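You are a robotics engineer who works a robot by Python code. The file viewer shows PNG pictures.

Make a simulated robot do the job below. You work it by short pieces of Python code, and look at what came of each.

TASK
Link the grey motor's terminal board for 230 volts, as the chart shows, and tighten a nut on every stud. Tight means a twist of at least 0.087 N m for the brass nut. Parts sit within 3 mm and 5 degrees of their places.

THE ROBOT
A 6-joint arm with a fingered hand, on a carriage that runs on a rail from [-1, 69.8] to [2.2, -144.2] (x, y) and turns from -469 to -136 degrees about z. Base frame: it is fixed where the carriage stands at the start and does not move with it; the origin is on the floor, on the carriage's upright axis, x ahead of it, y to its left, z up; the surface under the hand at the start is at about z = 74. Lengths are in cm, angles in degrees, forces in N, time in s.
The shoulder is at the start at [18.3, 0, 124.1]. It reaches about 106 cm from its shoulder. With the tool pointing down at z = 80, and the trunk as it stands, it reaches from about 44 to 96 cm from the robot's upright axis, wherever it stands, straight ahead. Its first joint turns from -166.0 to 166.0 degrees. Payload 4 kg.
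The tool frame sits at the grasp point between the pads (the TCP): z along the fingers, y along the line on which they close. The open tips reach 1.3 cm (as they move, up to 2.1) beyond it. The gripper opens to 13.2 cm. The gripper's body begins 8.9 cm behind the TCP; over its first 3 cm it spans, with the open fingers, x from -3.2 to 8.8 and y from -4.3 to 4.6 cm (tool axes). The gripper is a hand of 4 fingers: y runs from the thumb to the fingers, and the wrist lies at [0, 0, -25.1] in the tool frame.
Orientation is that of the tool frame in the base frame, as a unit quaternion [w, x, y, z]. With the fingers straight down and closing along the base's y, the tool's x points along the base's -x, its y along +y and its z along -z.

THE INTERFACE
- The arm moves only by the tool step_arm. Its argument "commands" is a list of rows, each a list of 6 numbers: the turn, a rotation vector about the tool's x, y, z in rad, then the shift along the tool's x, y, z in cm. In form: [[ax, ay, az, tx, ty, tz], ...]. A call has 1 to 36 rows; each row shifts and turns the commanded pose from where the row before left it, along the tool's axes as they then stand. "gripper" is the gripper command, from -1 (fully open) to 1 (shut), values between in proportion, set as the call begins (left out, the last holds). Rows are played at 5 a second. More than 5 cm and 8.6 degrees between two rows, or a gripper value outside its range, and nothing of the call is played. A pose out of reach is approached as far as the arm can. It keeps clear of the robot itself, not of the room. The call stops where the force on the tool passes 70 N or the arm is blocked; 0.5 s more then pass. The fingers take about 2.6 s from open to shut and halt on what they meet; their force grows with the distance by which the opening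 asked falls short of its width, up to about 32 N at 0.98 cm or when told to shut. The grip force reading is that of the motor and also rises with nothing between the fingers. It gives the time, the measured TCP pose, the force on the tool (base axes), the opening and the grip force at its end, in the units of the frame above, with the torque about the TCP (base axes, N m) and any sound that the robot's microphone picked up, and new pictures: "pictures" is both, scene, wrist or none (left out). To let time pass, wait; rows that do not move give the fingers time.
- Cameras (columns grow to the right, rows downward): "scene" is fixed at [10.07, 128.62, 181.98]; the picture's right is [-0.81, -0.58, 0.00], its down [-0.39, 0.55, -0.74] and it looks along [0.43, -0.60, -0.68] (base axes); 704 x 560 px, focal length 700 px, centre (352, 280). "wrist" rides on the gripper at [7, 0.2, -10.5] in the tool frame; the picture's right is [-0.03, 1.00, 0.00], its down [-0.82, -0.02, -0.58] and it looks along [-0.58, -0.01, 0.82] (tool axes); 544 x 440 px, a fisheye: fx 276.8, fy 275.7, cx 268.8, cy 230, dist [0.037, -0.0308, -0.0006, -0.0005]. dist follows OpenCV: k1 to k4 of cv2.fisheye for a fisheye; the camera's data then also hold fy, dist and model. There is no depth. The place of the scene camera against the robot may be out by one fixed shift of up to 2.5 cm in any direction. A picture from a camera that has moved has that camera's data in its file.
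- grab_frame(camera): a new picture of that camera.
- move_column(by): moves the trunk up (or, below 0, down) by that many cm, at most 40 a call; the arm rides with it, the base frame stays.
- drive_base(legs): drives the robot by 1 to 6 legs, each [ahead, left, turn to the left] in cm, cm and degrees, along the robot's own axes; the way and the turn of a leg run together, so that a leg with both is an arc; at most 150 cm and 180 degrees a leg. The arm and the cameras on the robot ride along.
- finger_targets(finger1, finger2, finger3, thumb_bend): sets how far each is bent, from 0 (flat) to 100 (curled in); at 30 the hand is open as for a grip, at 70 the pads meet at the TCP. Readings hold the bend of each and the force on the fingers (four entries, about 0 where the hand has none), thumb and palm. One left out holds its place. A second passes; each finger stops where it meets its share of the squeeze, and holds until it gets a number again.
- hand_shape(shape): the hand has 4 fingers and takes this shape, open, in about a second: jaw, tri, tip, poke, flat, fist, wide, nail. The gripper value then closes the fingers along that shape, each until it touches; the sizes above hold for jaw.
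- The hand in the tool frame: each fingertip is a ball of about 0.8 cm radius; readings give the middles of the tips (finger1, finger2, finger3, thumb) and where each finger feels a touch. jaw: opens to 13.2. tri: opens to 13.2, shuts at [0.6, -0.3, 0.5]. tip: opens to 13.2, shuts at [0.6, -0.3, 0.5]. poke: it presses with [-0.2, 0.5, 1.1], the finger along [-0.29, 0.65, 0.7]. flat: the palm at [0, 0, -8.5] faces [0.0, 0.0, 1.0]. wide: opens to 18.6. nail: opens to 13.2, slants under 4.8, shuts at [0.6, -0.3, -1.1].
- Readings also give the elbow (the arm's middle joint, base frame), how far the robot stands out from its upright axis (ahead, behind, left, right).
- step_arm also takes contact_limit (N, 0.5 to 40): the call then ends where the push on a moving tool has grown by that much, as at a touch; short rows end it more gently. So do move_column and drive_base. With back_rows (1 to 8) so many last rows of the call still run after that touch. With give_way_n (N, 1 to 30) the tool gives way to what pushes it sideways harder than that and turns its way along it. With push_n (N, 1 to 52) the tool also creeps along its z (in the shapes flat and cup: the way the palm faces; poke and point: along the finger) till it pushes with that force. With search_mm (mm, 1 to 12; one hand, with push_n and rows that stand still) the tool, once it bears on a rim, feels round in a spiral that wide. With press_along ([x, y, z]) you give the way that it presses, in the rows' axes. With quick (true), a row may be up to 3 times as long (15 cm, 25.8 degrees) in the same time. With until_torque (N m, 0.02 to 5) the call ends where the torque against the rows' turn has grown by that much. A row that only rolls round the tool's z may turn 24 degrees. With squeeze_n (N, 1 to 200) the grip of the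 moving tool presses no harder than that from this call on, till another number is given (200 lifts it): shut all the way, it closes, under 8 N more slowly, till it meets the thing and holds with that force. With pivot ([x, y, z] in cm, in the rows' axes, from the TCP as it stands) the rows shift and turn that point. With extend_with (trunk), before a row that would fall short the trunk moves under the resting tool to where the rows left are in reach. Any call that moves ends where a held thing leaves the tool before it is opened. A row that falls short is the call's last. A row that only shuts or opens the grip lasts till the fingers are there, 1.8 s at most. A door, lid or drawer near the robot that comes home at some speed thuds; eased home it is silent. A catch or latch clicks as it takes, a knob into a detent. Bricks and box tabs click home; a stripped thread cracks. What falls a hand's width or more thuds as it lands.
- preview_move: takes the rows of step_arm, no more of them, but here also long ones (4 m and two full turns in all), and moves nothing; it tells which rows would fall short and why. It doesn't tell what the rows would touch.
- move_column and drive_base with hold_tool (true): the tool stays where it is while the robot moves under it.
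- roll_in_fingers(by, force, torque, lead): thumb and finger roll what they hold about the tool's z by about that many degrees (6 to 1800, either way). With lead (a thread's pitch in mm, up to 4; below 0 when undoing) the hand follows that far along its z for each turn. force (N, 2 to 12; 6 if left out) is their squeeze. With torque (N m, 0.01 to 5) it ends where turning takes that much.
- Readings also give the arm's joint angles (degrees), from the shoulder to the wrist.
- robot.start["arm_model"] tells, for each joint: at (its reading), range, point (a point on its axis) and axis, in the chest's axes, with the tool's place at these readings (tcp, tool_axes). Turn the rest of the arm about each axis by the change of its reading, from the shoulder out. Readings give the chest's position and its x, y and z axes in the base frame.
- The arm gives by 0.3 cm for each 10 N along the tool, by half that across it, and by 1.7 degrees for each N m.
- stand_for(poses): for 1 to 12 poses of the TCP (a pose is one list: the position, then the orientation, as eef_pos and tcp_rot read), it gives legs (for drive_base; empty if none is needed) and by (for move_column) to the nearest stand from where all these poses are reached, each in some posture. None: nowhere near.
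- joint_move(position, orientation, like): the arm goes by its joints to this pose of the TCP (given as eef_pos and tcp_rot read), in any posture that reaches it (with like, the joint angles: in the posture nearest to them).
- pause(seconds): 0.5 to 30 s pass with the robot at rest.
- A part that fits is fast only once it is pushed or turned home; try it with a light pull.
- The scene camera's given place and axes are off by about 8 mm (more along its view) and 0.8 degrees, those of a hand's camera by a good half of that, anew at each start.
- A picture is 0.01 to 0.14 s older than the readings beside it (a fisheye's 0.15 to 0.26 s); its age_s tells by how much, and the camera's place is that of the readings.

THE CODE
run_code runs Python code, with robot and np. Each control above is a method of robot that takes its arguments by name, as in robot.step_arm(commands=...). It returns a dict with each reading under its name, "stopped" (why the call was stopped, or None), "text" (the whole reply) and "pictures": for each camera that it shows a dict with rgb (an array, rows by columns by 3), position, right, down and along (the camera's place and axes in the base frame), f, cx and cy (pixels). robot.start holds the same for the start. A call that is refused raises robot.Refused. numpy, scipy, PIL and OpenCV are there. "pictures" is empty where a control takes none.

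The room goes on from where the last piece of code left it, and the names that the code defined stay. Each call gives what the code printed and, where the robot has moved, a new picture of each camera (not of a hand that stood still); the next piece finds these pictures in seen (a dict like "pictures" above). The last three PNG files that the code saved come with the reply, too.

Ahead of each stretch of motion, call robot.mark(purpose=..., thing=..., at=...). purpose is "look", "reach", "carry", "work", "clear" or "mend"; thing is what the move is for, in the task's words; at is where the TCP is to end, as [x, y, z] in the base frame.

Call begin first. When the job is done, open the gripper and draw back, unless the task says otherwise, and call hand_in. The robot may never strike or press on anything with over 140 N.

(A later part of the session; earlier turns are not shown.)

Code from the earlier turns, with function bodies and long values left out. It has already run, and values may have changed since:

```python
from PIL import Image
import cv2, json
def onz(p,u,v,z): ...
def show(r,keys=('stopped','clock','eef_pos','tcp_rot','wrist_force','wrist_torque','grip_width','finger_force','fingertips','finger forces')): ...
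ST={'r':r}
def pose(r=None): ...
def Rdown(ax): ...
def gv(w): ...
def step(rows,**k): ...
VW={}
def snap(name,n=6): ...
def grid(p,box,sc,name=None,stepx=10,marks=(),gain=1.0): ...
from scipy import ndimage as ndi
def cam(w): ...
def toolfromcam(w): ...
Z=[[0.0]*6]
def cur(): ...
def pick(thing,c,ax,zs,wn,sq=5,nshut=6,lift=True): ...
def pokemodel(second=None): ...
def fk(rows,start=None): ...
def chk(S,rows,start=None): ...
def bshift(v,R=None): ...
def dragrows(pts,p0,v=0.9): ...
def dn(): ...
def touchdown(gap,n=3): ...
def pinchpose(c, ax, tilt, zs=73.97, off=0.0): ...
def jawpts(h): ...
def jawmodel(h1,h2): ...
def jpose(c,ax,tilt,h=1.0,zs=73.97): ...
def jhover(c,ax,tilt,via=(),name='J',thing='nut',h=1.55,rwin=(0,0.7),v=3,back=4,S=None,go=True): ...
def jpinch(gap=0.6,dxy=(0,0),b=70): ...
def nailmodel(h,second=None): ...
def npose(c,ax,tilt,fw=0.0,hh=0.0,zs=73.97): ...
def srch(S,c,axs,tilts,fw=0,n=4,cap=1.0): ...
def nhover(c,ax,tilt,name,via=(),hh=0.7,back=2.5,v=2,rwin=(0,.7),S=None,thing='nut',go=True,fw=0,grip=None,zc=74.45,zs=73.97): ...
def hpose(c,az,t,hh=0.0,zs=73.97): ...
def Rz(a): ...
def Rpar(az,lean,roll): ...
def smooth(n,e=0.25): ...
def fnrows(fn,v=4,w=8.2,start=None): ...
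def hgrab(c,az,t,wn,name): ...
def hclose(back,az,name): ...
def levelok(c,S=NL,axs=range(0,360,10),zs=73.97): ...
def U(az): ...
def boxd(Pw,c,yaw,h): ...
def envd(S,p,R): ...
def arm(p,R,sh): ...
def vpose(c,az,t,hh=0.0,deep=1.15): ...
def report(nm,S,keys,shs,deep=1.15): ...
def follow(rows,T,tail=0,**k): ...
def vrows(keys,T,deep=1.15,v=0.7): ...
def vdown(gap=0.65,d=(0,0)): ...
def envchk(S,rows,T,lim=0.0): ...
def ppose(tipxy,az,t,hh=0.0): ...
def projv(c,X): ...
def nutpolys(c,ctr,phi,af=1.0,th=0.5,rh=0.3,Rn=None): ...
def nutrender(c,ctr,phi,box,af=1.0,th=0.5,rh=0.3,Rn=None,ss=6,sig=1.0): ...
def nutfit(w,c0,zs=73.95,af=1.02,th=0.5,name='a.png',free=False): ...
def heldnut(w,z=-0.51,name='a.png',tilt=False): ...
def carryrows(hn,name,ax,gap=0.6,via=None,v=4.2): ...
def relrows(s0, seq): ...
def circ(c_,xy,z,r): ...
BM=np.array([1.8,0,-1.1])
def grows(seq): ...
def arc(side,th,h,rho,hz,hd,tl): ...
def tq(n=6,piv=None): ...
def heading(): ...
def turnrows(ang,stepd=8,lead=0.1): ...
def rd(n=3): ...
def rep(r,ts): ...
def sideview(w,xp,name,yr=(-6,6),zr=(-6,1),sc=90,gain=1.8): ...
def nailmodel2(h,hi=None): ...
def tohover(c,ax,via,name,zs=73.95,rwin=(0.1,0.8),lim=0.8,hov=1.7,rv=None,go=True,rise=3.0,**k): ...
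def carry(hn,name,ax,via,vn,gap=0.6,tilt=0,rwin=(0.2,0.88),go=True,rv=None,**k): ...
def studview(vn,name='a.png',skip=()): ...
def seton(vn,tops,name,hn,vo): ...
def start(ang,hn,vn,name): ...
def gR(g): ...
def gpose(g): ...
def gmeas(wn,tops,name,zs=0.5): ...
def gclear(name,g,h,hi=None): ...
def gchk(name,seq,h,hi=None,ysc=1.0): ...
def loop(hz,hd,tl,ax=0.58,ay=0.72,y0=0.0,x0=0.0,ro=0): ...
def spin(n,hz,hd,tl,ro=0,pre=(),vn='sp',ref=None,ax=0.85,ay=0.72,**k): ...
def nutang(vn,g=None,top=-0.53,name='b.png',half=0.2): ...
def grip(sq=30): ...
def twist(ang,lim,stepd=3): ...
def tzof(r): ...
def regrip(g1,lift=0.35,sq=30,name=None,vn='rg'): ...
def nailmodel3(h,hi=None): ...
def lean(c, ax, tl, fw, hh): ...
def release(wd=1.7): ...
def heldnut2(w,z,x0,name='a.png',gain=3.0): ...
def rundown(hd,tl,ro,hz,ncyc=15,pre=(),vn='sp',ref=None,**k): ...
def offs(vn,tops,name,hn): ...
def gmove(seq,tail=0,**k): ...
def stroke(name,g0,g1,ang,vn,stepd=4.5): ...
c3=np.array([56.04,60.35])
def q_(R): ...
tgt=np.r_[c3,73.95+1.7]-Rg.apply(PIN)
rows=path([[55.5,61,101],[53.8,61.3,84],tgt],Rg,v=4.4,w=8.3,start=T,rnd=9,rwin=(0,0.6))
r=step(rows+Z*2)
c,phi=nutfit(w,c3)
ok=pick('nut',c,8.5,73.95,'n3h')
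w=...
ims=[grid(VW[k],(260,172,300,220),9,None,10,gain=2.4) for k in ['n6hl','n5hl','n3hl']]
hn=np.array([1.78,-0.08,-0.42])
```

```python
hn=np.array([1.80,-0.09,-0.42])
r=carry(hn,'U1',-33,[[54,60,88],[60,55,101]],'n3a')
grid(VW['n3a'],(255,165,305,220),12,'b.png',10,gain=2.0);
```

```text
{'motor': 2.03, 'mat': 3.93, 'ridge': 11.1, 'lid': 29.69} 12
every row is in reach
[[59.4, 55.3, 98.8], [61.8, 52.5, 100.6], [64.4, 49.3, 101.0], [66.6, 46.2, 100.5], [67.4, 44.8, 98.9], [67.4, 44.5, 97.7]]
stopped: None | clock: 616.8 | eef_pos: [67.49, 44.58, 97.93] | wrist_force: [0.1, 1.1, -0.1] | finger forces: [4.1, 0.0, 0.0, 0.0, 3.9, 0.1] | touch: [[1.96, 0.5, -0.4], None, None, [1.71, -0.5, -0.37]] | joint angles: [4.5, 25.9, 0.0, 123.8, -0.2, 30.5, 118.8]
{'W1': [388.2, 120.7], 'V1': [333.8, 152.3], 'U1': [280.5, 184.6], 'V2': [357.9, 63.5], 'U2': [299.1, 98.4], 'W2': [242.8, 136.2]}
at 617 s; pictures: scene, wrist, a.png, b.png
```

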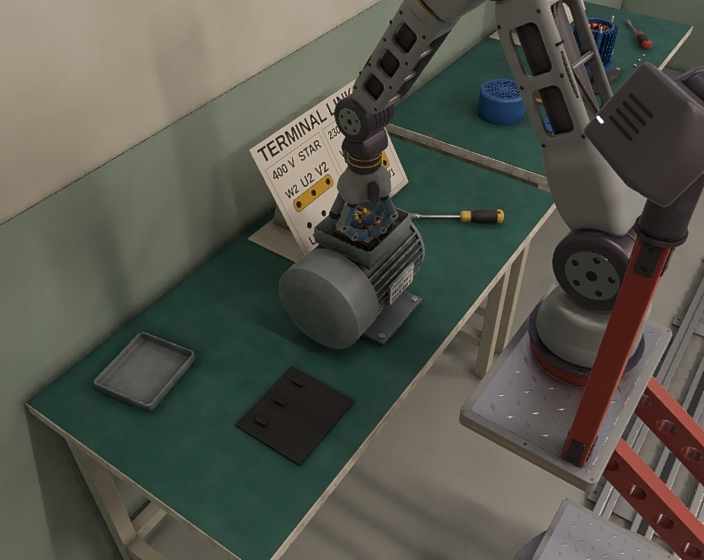

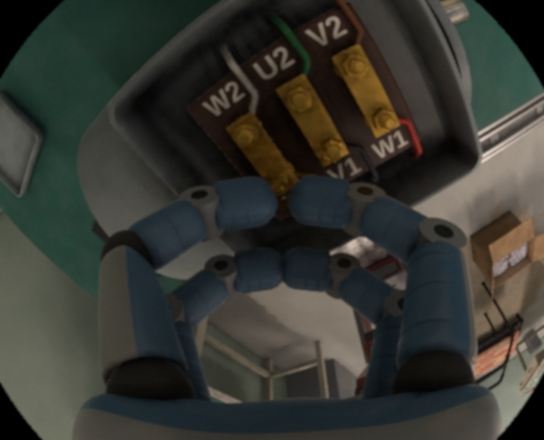

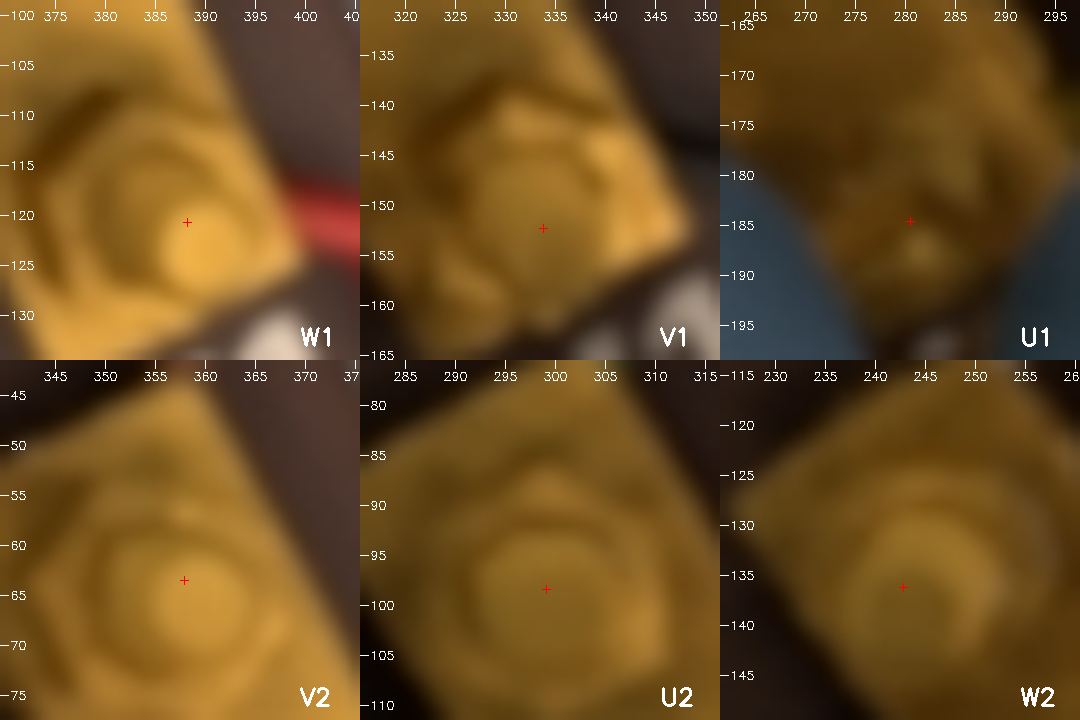

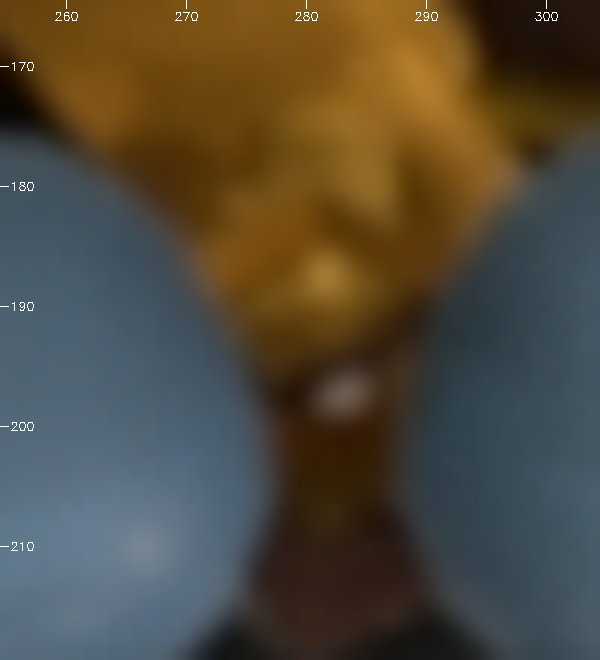

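```python
tops={'W1':(389.7,123.6),'V1':(334.3,155.3),'V2':(359.5,66.0),'U2':(299.8,101.0),'W2':(243.2,138.7)}
hn=np.array([1.81,-0.04,-0.42])
d,R=offs('n3a',tops,'U1',hn)
w2=snap('n3a2',24)
ims=[grid(VW[k],(260,172,300,220),9,None,10,gain=g_) for k,g_ in [('n3hl',2.6),('n3a2',2.8),('n6a',2.4)]]; Image.fromarray(np.hstack(ims)).save('a.png')
print([robot.pause.__name__])
```

```text
[70.336 40.833  0.589 97.41 ] [-0.5 -0.1  0.9 -0.1 -0.5 -0.2  0.4  0.  -0.2  0.5 -0.5  0.5] stud from nut (base) [-0.108  0.036 -0.935] gap 0.6845748580654458
['call']
at 617 s; pictures: a.png
```

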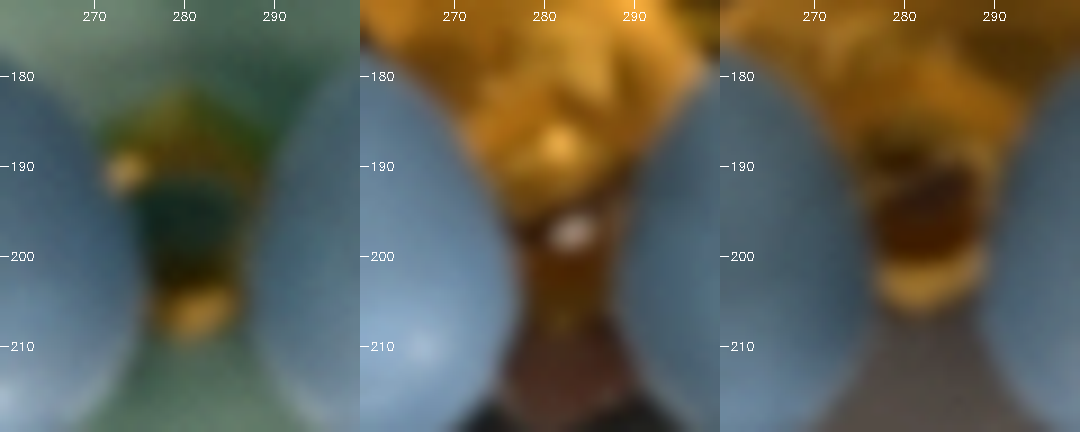

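```python
hn=np.array([1.81,-0.03,-0.42])
r=seton('n3a',tops,'U1',hn,'n3b')
```

```text
[70.336 40.833  0.598 97.41 ] [-0.5 -0.2  0.9 -0.1 -0.6 -0.3  0.4  0.  -0.2  0.5 -0.7  0.7] stud from nut (base) [-0.103  0.044 -0.934] gap 0.6842235273780375
stopped: stopped in row 9: the force on the tool changed by as much as was asked; the commanded pose now lies on the row's line, as far along as the tool got | clock: 619.1 | eef_pos: [67.38, 44.64, 96.59] | wrist_force: [0.0, 0.5, 0.5] | finger forces: [3.9, 0.1, 0.0, 0.0, 4.0, 0.0] | touch: [[1.94, 0.49, -0.37], None, None, [1.77, -0.51, -0.49]]
[0.46, 0.52, 0.54] sank 0.6519725286613323
at 620 s; pictures: scene, wrist, a.png
```

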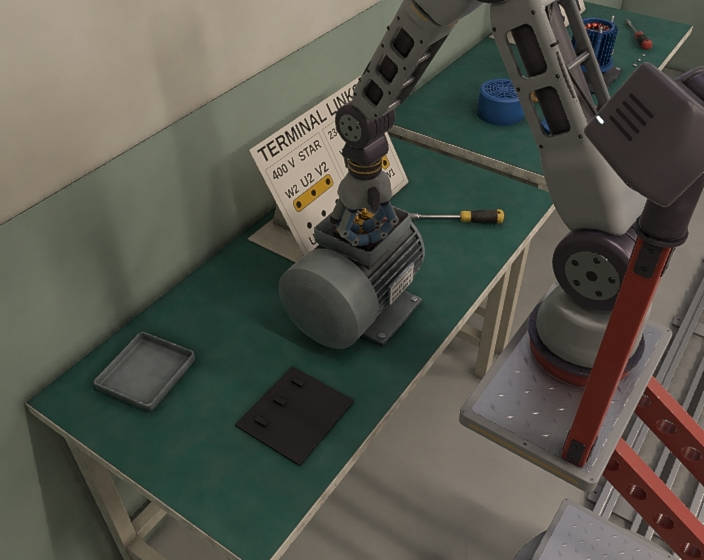

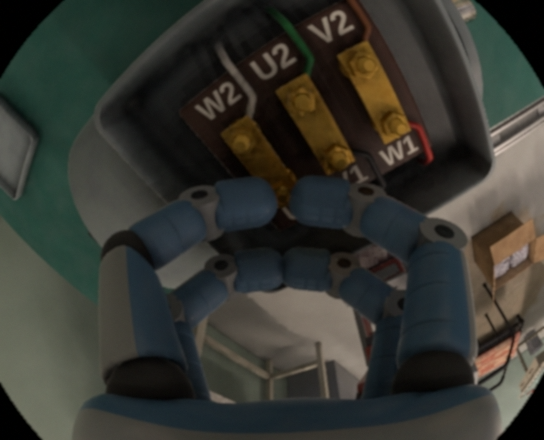

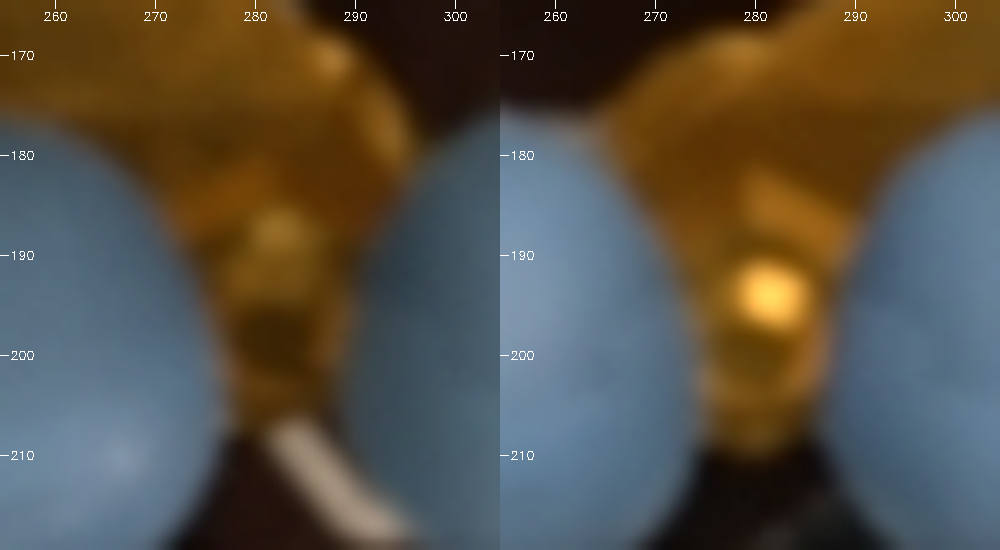

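```python
w2=snap('n3b2',24)
ims=[grid(VW[k],(262,172,300,218),9,None,10,gain=g_) for k,g_ in [('n3b2',3.0),('n6b',2.4),('n5b',2.4)]]; Image.fromarray(np.hstack(ims)).save('b.png')
for k in ['n6b','n6c','n5b','n5c','n3b2']: print(k,VW[k]['r']['eef_pos'],toolfromcam(VW[k])[0], VW[k]['r'].get('touch'), VW[k]['r'].get('mean force'))
studview('n3b2')
```

```text
n6b [67.99, 36.4, 96.9] [68.001 36.355 96.853] [[1.88, 0.41, -0.36], None, None, [1.88, -0.55, -0.42]] [-0.22, 0.08, 0.06]
n6c [67.8, 36.65, 96.82] [67.779 36.586 96.794] [[1.93, 0.43, -0.42], None, None, [1.98, -0.65, -0.31]] [0.69, 1.92, 2.09]
n5b [68.28, 39.39, 97.58] [68.28  39.358 97.552] [[1.85, 0.46, -0.36], None, None, [1.8, -0.47, -0.42]] [-0.05, -0.36, -0.45]
n5c [68.15, 39.19, 96.75] [68.149 39.134 96.719] [[1.86, 0.47, -0.46], None, None, [1.89, -0.49, -0.36]] [0.19, 0.95, 0.01]
n3b2 [67.38, 44.64, 96.59] [67.368 44.571 96.589] [[1.93, 0.48, -0.35], None, None, [1.92, -0.55, -0.51]] [0.46, 0.52, 0.54]
{'W1': [400.8, 126.4], 'V1': [340.4, 161.2], 'U1': [281.0, 196.5], 'V2': [368.5, 62.1], 'U2': [302.4, 100.9], 'W2': [239.0, 143.2]}
at 620 s; pictures: b.png, a.png
```

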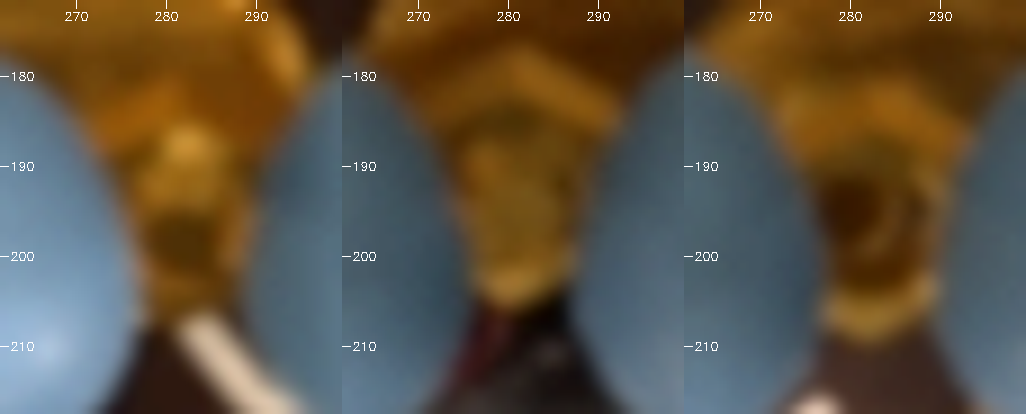

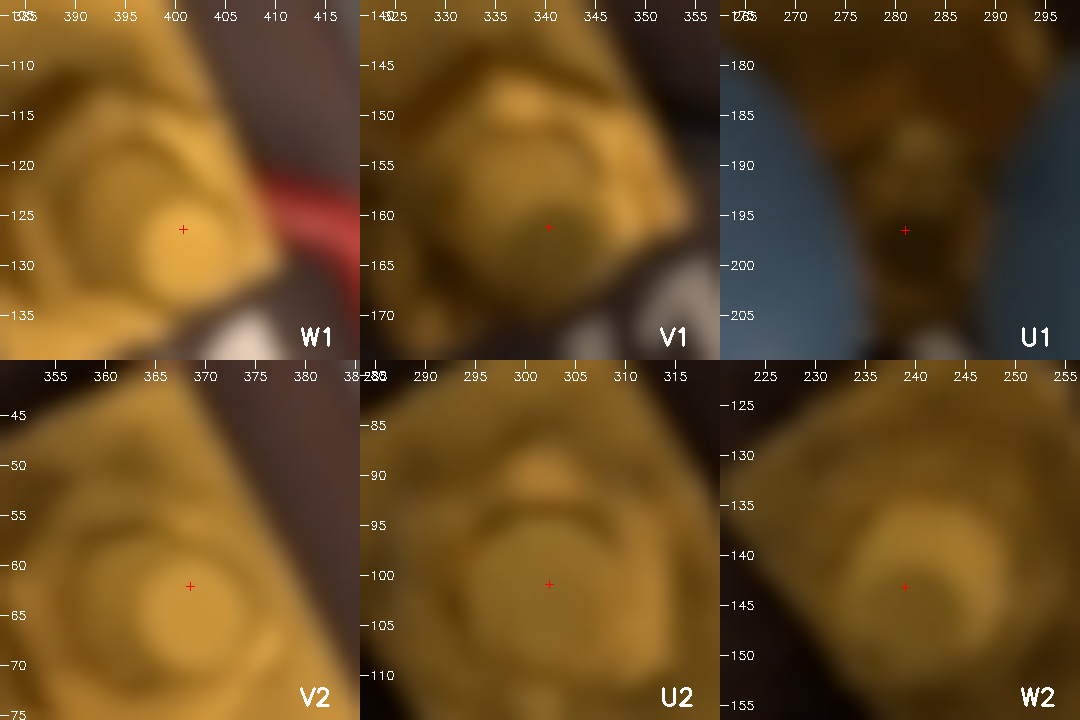

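```python
tops={'W1':(401.0,128.6),'V1':(340.9,163.3),'V2':(369.0,64.7),'U2':(302.6,103.0),'W2':(239.7,144.8),'U1':(281.8,198.8)}
g,x=gmeas('n3b2',tops,'U1')
start(12,[1.85,-0.02,-0.38],'n3c','U1')
ims=[grid(VW[k],(262,172,300,218),9,None,10,gain=g_) for k,g_ in [('n3c',3.0),('n6c',2.4),('n5d',2.4)]]; Image.fromarray(np.hstack(ims)).save('b.png')
```

```text
board [70.338 40.828  0.688 97.289] [ 0.1 -0.1 -0.2 -0.2  0.1 -0.6  0.9  0.5 -0.1  1.3 -0.8 -1.1 -0.1  0. ] 
 g [  0.011  -0.029   0.399 326.969   0.043  -0.198] cmd [-0.02  0.    0.09 68.    7.    0.  ]
stopped: None | clock: 620.7 | eef_pos: [67.61, 44.79, 96.76] | mean force: [0.49, 0.64, 2.87] | finger forces: [5.2, 0.0, 0.0, 0.0, 5.3, 0.0] | touch: [[1.79, 0.52, -0.34], None, None, [1.89, -0.54, -0.47]]
314.61077187486205
{'W1': [381.9, 102.5], 'V1': [328.7, 150.5], 'U1': [278.8, 196.6], 'V2': [331.4, 46.4], 'U2': [275.8, 100.3], 'W2': [226.1, 154.0]}
at 621 s; pictures: scene, wrist, a.png, b.png
```

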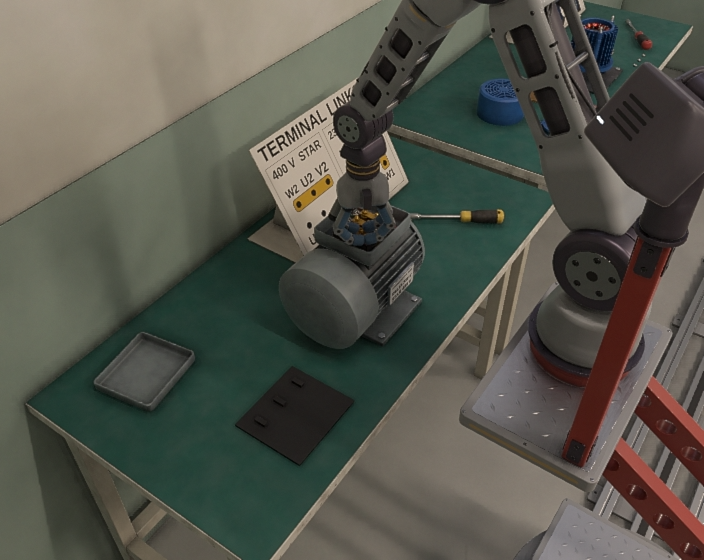

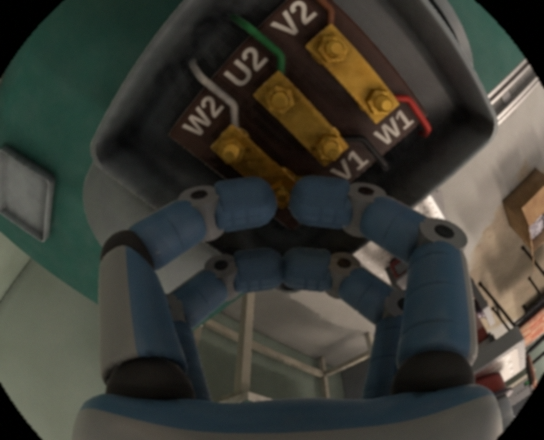

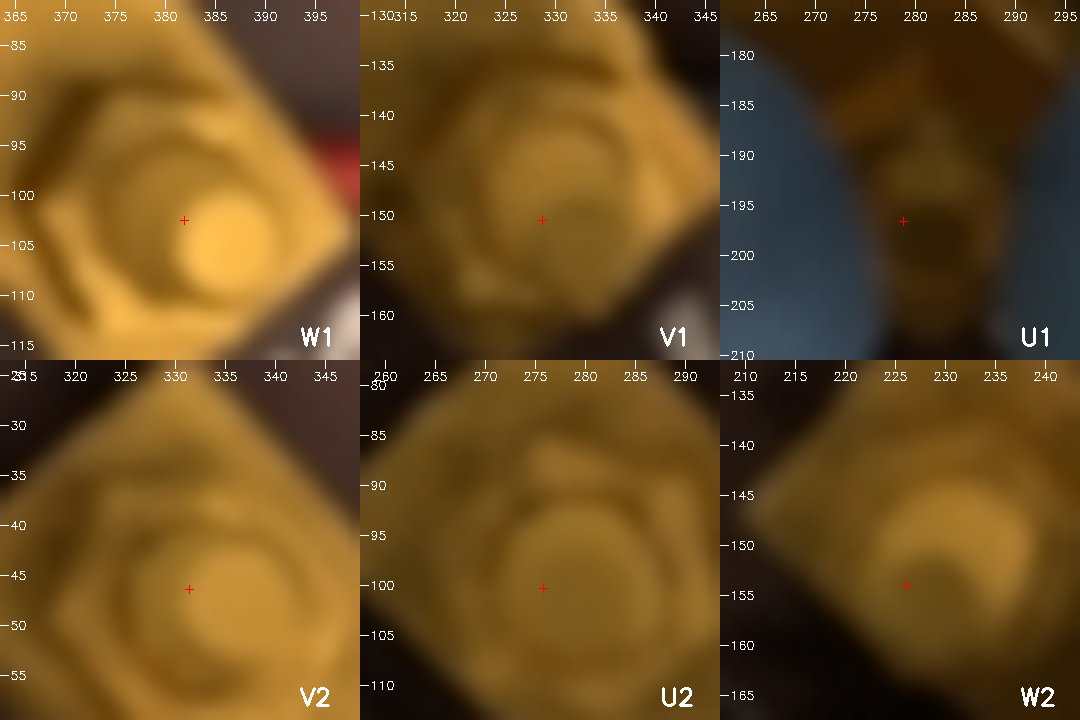

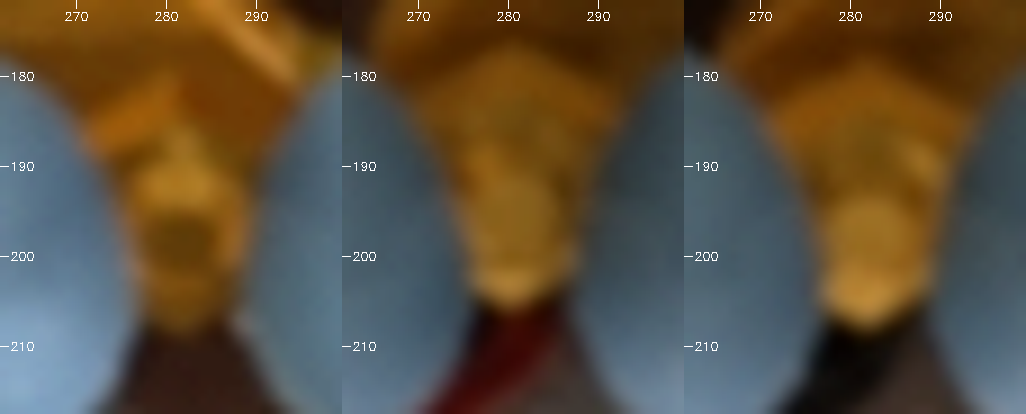

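```python
tops={'W1':(386.0,104.8),'V1':(332.2,153.0),'V2':(336.3,48.2),'U2':(279.3,102.0),'W2':(228.4,155.8),'U1':(281.8,198.8)}
g,x=gmeas('n3c',tops,'U1')
print(ST.get('piv'),BM)
```

```text
board [70.3   40.748  0.578 97.41 ] [ 0.1  0.1  0.2 -0.3 -1.2 -0.9  0.2  0.1  1.1  0.5 -0.2  0.4 -1.   0.3] 
 g [ -0.026  -0.02    0.414 314.627  -0.161  -0.049] cmd [-0.02  0.    0.09 68.    7.    0.  ]
[ 1.8  0.  -1.1] [ 1.8  0.  -1.1]
at 621 s; pictures: none, as the robot has not moved
```

```python
ST['g']=np.array([-0.02,-0.03,0.41,-45.3,-0.1,0]); ST['piv']=BM
pre=[(0.15,-0.05,0.36,-45,2,0),(0.6,0,0.14,-45,7,0)]
L=loop(0.08,-45,7,ax=0.85,ay=0.72)
gchk('U1',pre+L,1.28)
for hd in (-15,-22,-30,-45,-60,-68,-75): print(hd,gclear('U1',(-0.02,0,0.09,hd,7,0),1.05))
print(robot.preview_move(commands=grows(pre+L))['text'])
```

```text
{'pinch+': (0.13, 'V1'), 'pinch-': (0.09, 'W2'), 'idle+': (0.23, 'wall'), 'idle-': (0.23, 'wall')}
-15 {'pinch+': (-0.17, 'V1'), 'pinch-': (0.53, 'wall'), 'idle+': (0.57, 'wall'), 'idle-': (0.61, 'wall')}
-22 {'pinch+': (0.09, 'V1'), 'pinch-': (0.62, 'wall'), 'idle+': (0.55, 'wall'), 'idle-': (0.55, 'wall')}
-30 {'pinch+': (0.4, 'V1'), 'pinch-': (0.77, 'wall'), 'idle+': (0.53, 'wall'), 'idle-': (0.49, 'wall')}
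-45 {'pinch+': (0.95, 'V1'), 'pinch-': (0.91, 'W2'), 'idle+': (0.56, 'wall'), 'idle-': (0.38, 'wall')}
-60 {'pinch+': (1.33, 'wall'), 'pinch-': (0.35, 'W2'), 'idle+': (0.63, 'wall'), 'idle-': (0.29, 'wall')}
-68 {'pinch+': (1.15, 'wall'), 'pinch-': (0.03, 'W2'), 'idle+': (0.66, 'wall'), 'idle-': (0.26, 'wall')}
-75 {'pinch+': (1.04, 'wall'), 'pinch-': (-0.22, 'W2'), 'idle+': (0.49, 'wall'), 'idle-': (0.26, 'wall')}
every row is in reach
fingertips at the last pose, as now bent (base frame): [[68.2, 41.9, 97.4], [66.0, 44.7, 98.0], [66.9, 45.5, 97.9], [69.7, 43.2, 97.5]]
at 621 s; pictures: scene, wrist
```

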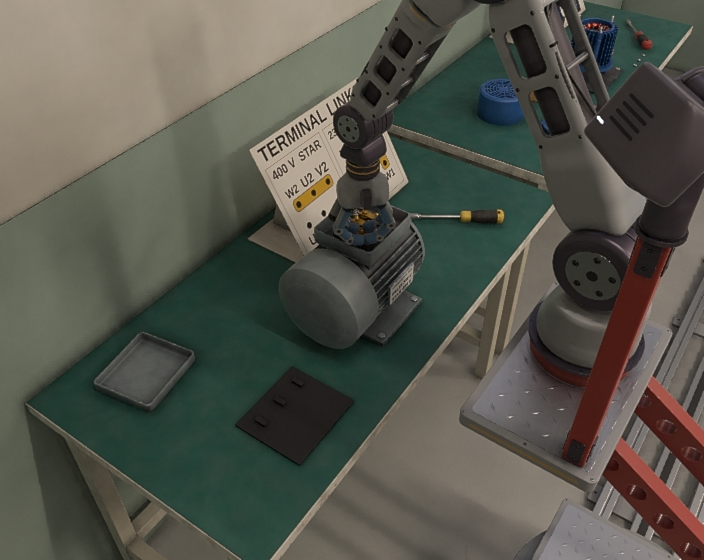

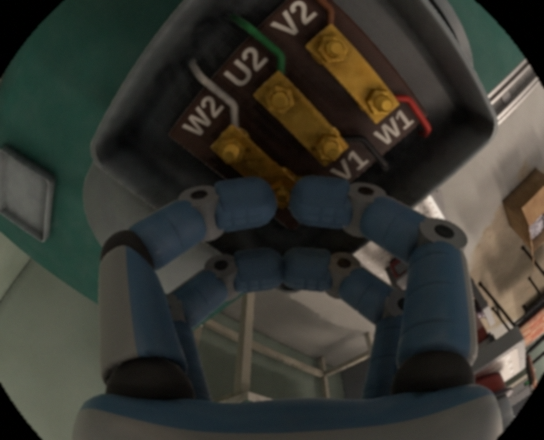

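```python
r=rundown(-45,7,0,0.08,16,pre=pre,vn='n3d',ref='n6d',gripper=gv(1.0),squeeze_n=10)
```

```text
None 628.0 [66.96, 45.8, 96.37] F [0.4, 0.0, 0.1] [0.1, 0.1, 0.0, 0.1, 0.1, 0.0] None
None 634.9 [66.98, 45.82, 96.38] F [-0.6, 0.0, 0.0] [0.1, 0.0, 0.1, 0.0, 0.1, 0.1] None
None 641.8 [66.96, 45.62, 96.63] F [0.3, 0.2, -0.1] [0.0, 0.0, 0.0, 0.0, 0.0, 0.1] None
None 648.7 [67.21, 45.51, 96.49] F [-0.38, 0.11, 0.15] [0.0, 0.1, 0.1, 0.1, 0.0, 0.0] None
at 649 s; pictures: scene, wrist, a.png
```

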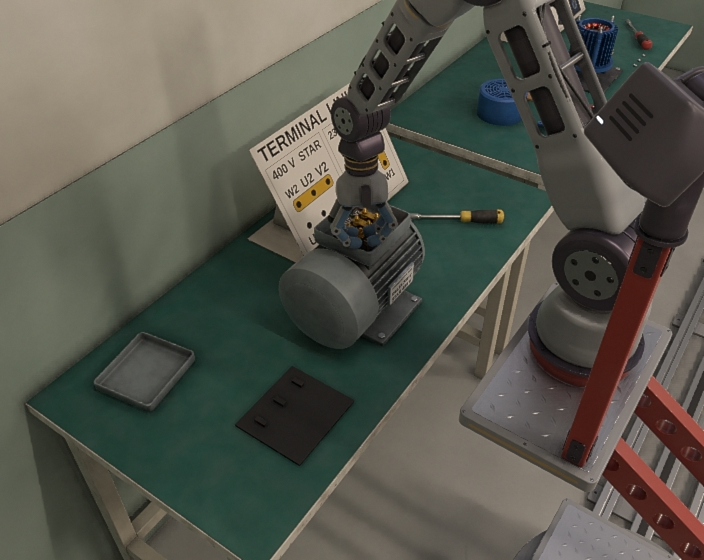

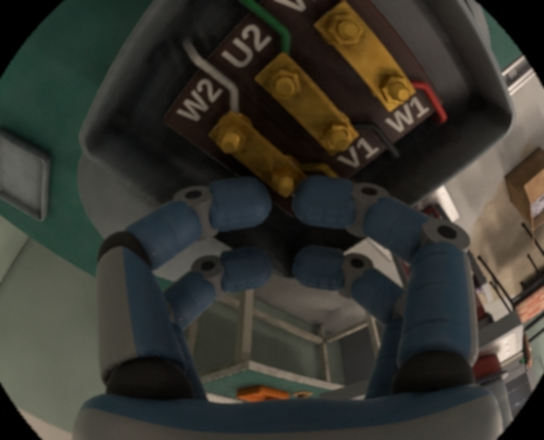

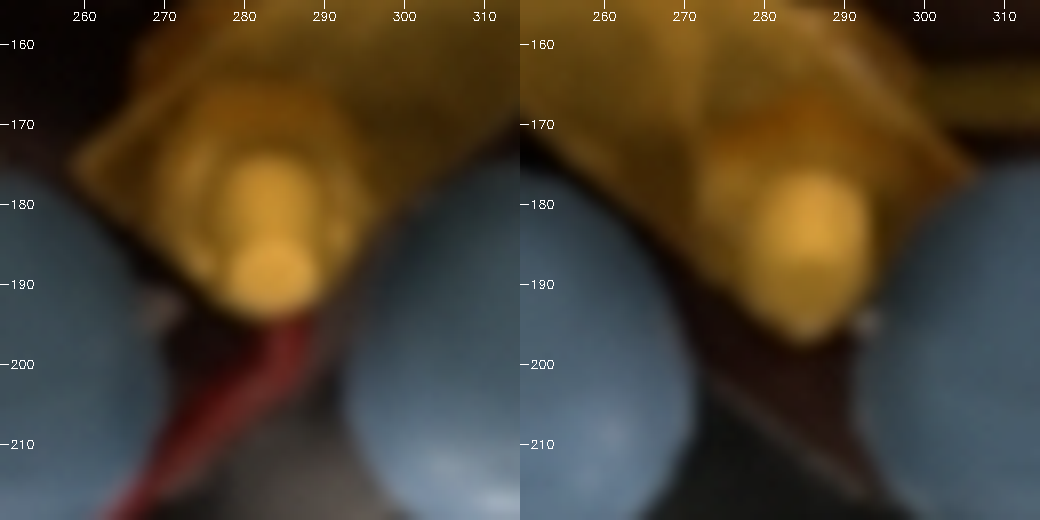

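```python
w=snap('n3d2',30); r=ST['r']; print(r['grip_width'],r['fingertips'],VW['n6d']['r']['grip_width'],VW['n6d']['r']['fingertips'])
a=grid(w,(262,155,308,205),18,None,5,gain=2.6)
im=w['rgb'][155:205,262:308].astype(float).mean(2); im=cv2.resize(im,(46*18,50*18),interpolation=cv2.INTER_CUBIC); u=im-ndi.gaussian_filter(im,50); u=np.clip(128+u*9,0,255).astype(np.uint8)
Image.fromarray(np.hstack([a,np.dstack([u]*3)])).save('b.png'); studview('n3d2')
```

```text
0.98 [[1.78, 1.1, -1.0], [-1.78, 1.22, -1.16], [-1.86, -1.33, -1.05], [1.84, -1.33, -1.08]] 0.95 [[1.79, 1.34, -1.11], [-1.78, 1.19, -1.1], [-1.82, -1.3, -1.05], [1.73, -1.26, -1.1]]
{'W1': [400.9, 92.5], 'V1': [340.0, 141.9], 'U1': [284.1, 188.8], 'V2': [348.5, 27.9], 'U2': [283.3, 86.4], 'W2': [227.1, 144.1]}
at 649 s; pictures: b.png, a.png
```

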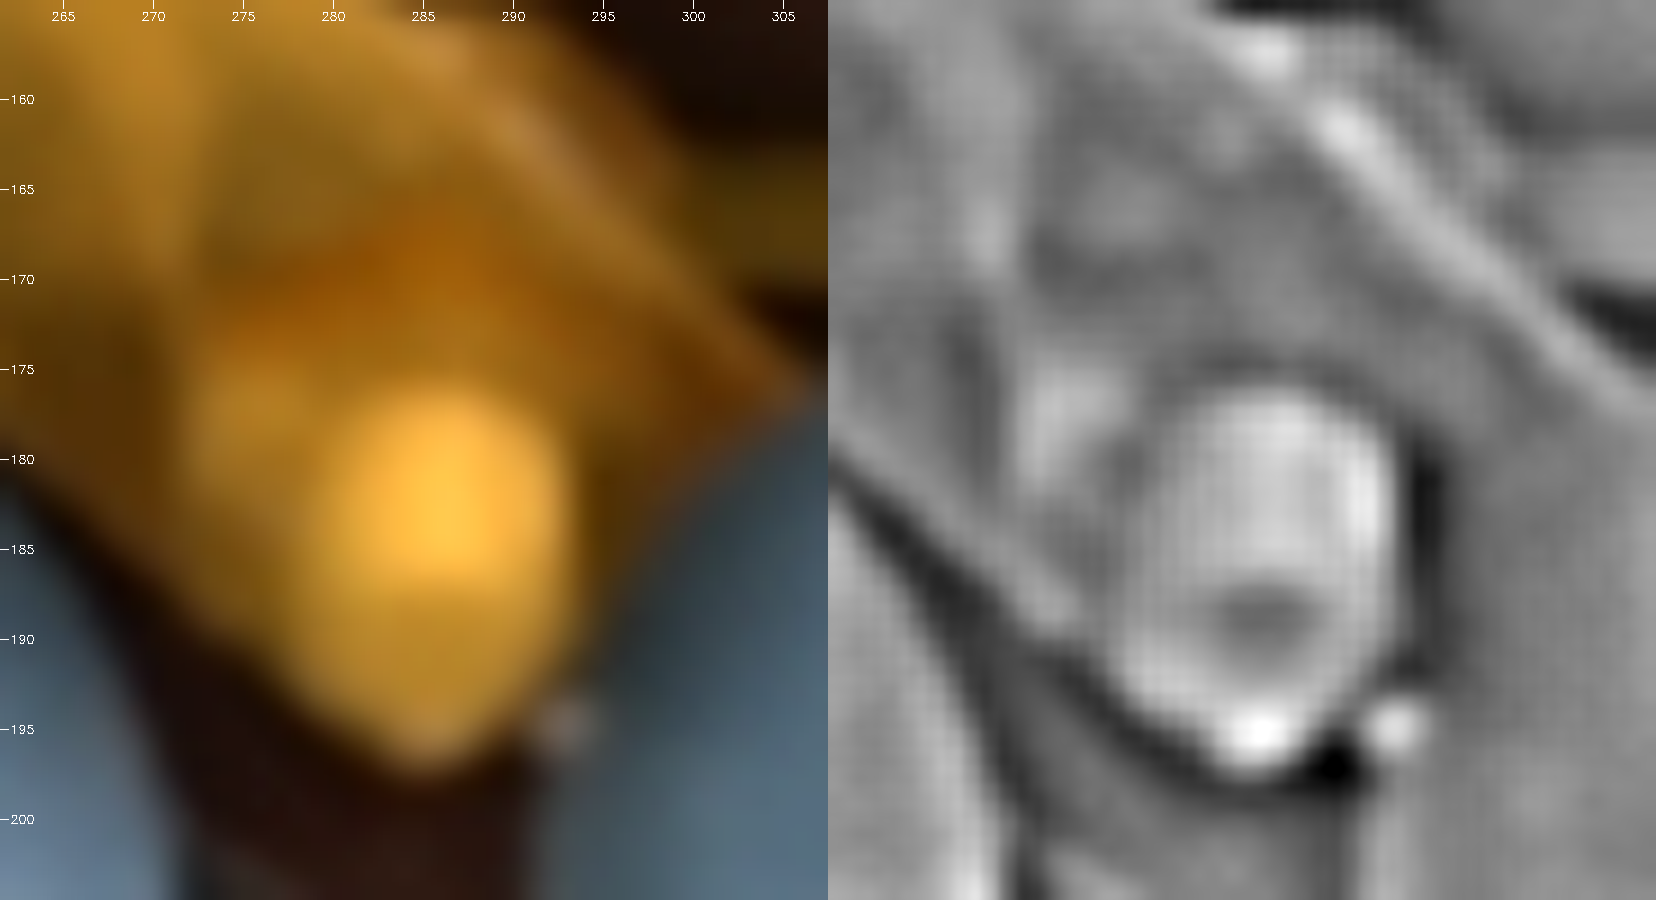

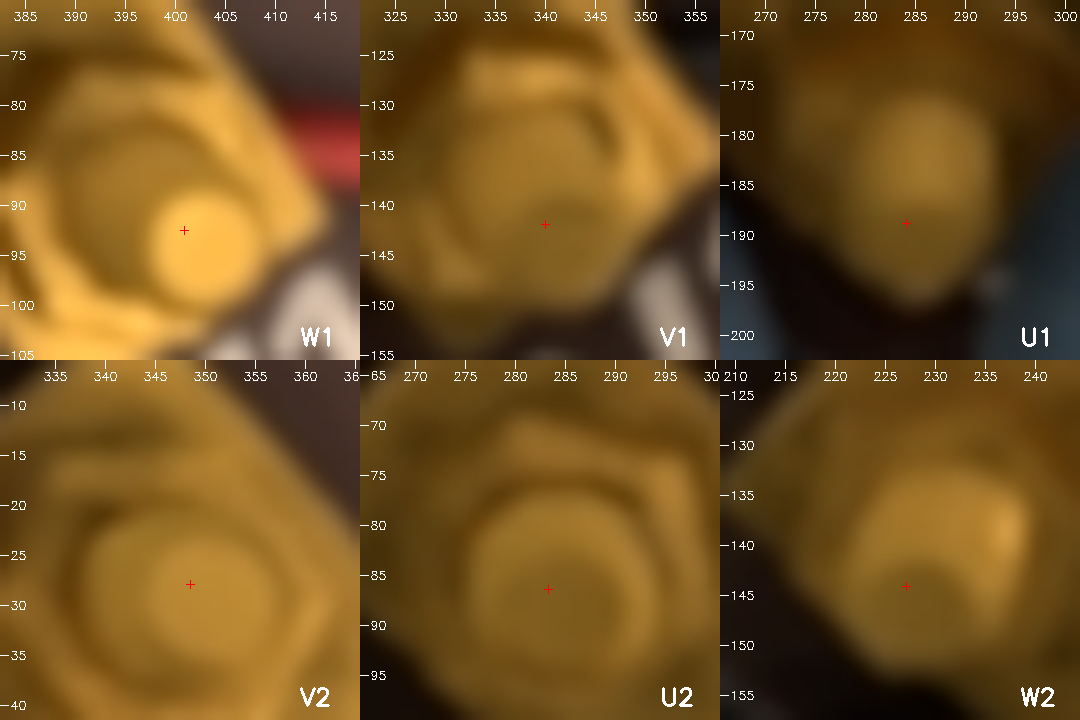

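```python
tops={'W1':(402.9,94.3),'V1':(342.3,144.3),'V2':(350.3,29.2),'U2':(284.8,88.4),'W2':(228.3,146.7),'U1':(286.0,190.8)}
g,x=gmeas('n3d2',tops,'U1')
def ov(vn,tip,phi,dz,box=(262,155,308,205),gain=2.6):
    w=VW[vn]; c_=cam(w); P=onz(c_,tip[0],tip[1],x[3])
    return grid(w,box,12,None,5,nutpolys(c_,P-[0,0,dz],phi,1.02,0.5),gain)
Image.fromarray(np.hstack([ov('n3d2',(286,190.8),-45+90,0.75),ov('n3d2',(286,190.8),-45+90,0.68),ov('n6d',(283.4,189.2),45+90+30,0.75,gain=2.0)])).save('a.png')
```

```text
board [70.355 40.795  0.842 97.374] [ 0.4  0.1 -1.1 -0.5  0.7  0.4  0.4 -0.1  0.2 -0.6 -0.9  0.7  1.2  0.2] 
 g [  0.619   0.111  -0.034 315.134   6.961   0.125] cmd [  0.6   -0.     0.08 -45.     7.     0.  ]
at 649 s; pictures: a.png
```

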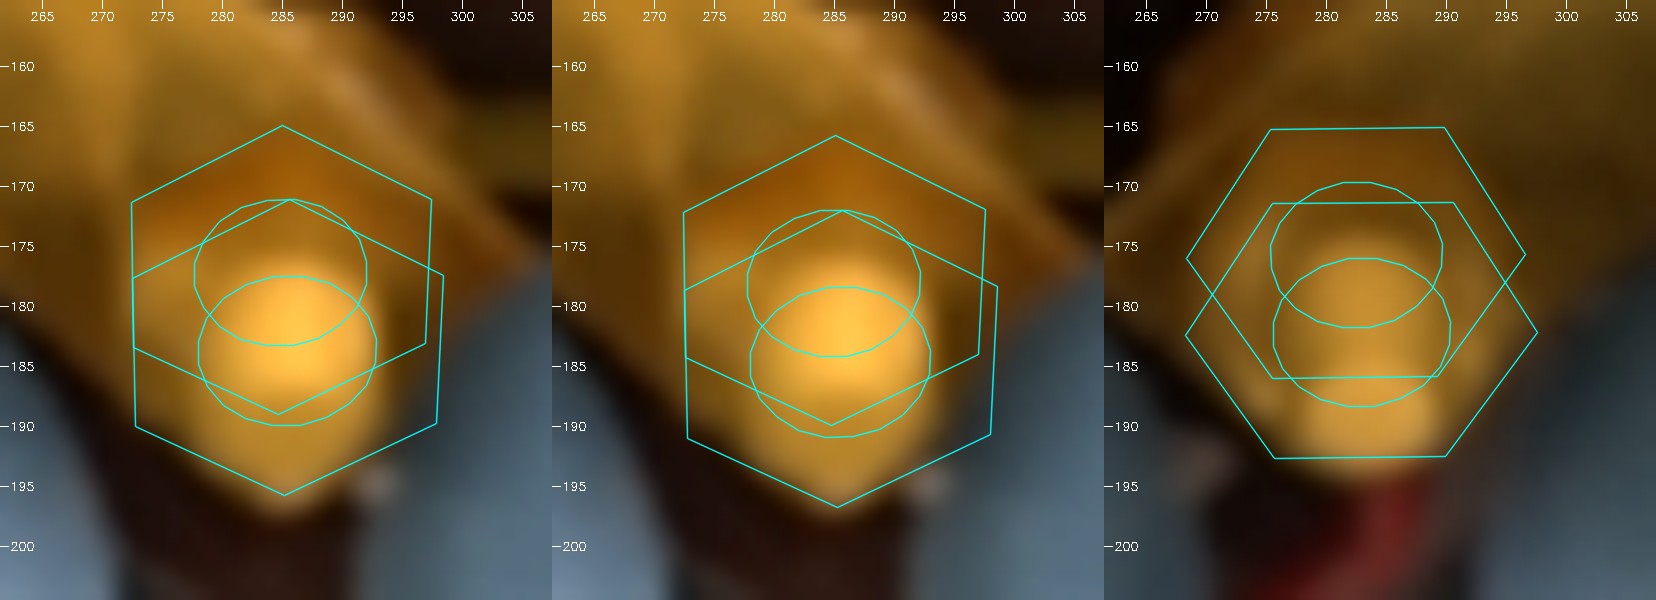

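```python
ST['g']=np.array([0.6,0.08,0.05,-45,7,0])
r=rundown(-45,7,0,0.07,4,vn='n3e',ref='n3d2')
w=snap('n3e2',30)
Image.fromarray(np.hstack([grid(VW[k],(262,155,308,205),14,None,5,gain=2.6) for k in ('n3d2','n3e2')])).save('a.png')
```

```text
None 655.6 [66.99, 45.5, 96.61] F [-0.25, -0.08, 0.05] [0.1, 0.1, 0.0, 0.0, 0.0, 0.0] None
at 656 s; pictures: scene, wrist, a.png
```

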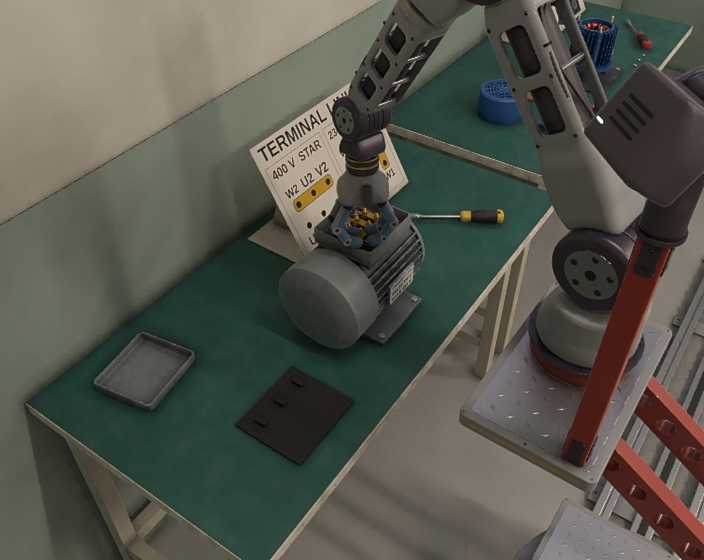

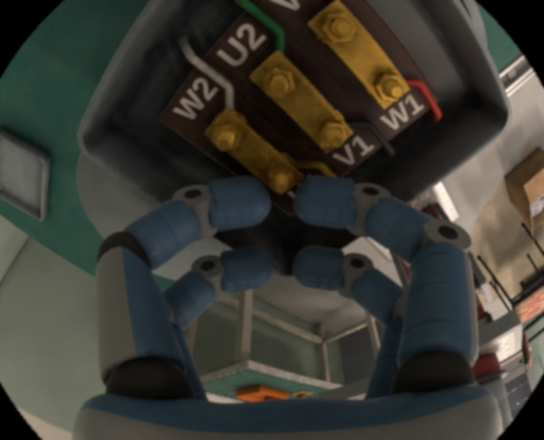

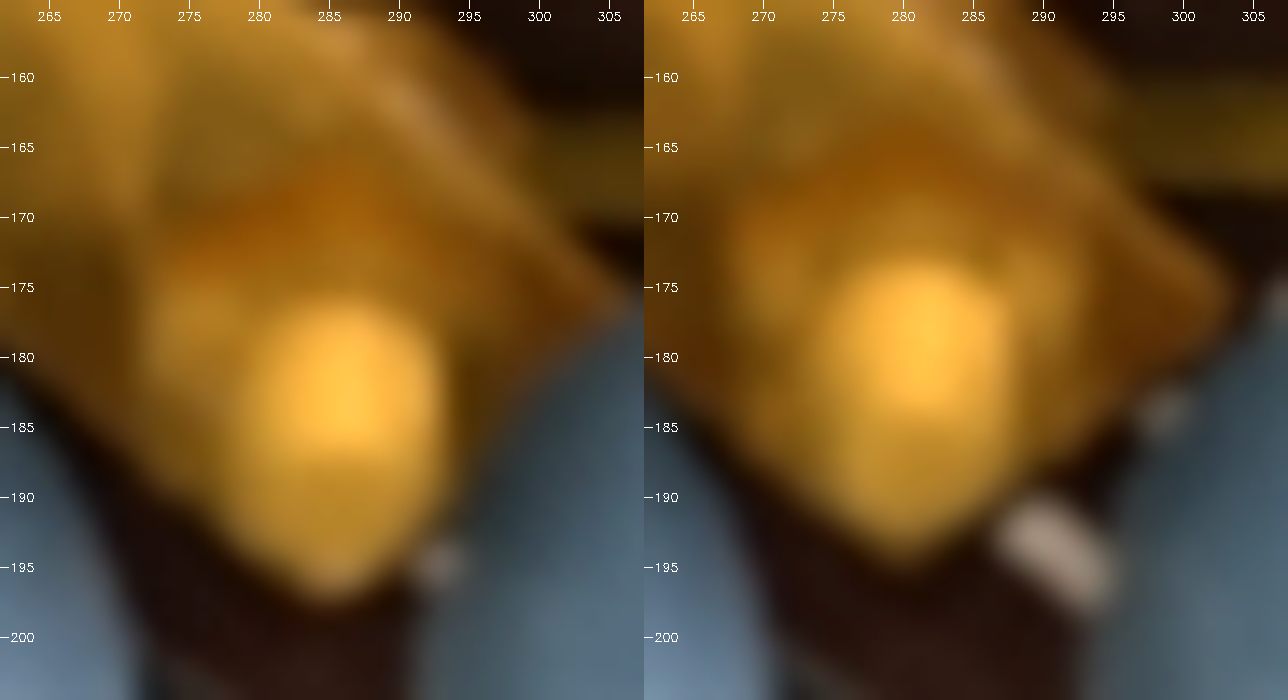

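```python
tip=(281.2,188.0)
w=VW['n3e2']; p,R=toolfromcam(w); P=onz(cam(w),tip[0],tip[1],97.35); d=Rdown(-45).inv().apply(P-(p+R.apply(BM))); print(d, p, ST['r']['eef_pos'])
ST['g']=np.array([0.66,-0.04,0.07,-45,7,0])
robot.mark(purpose='work',thing='nut',at=pose()[0].tolist())
seq=[(0.3,0,0.08,-41,7,0),(-0.02,0,0.08,-37,7,0)]
r=gmove(seq,tail=1,contact_limit=4); snap('n3f',8); ST['piv']=BM
print(grip(30)); w=snap('n3fg',8)
Image.fromarray(np.hstack([grid(VW[k],(256,170,308,222),12,None,5,gain=2.6) for k in ('n3f','n3fg')])).save('a.png')
```

```text
[ 0.667 -0.056  0.113] [66.977 45.442 96.591] [66.99, 45.5, 96.61]
None 656.5 [67.37, 44.81, 96.64] F [0.1, -1.1, -0.1] [0.0, 0.0, 0.1, 0.0, 0.0, 0.0] None
hd 322.8 [-0.117] mean -0.117 F [ 2.6  0.2 -0.5] 27.2 27.2 [1.77, 0.48, -0.38] [1.61, -0.5, -0.3] 658.3
(-0.11656016453758815, 27.2)
at 658 s; pictures: scene, wrist, a.png
```

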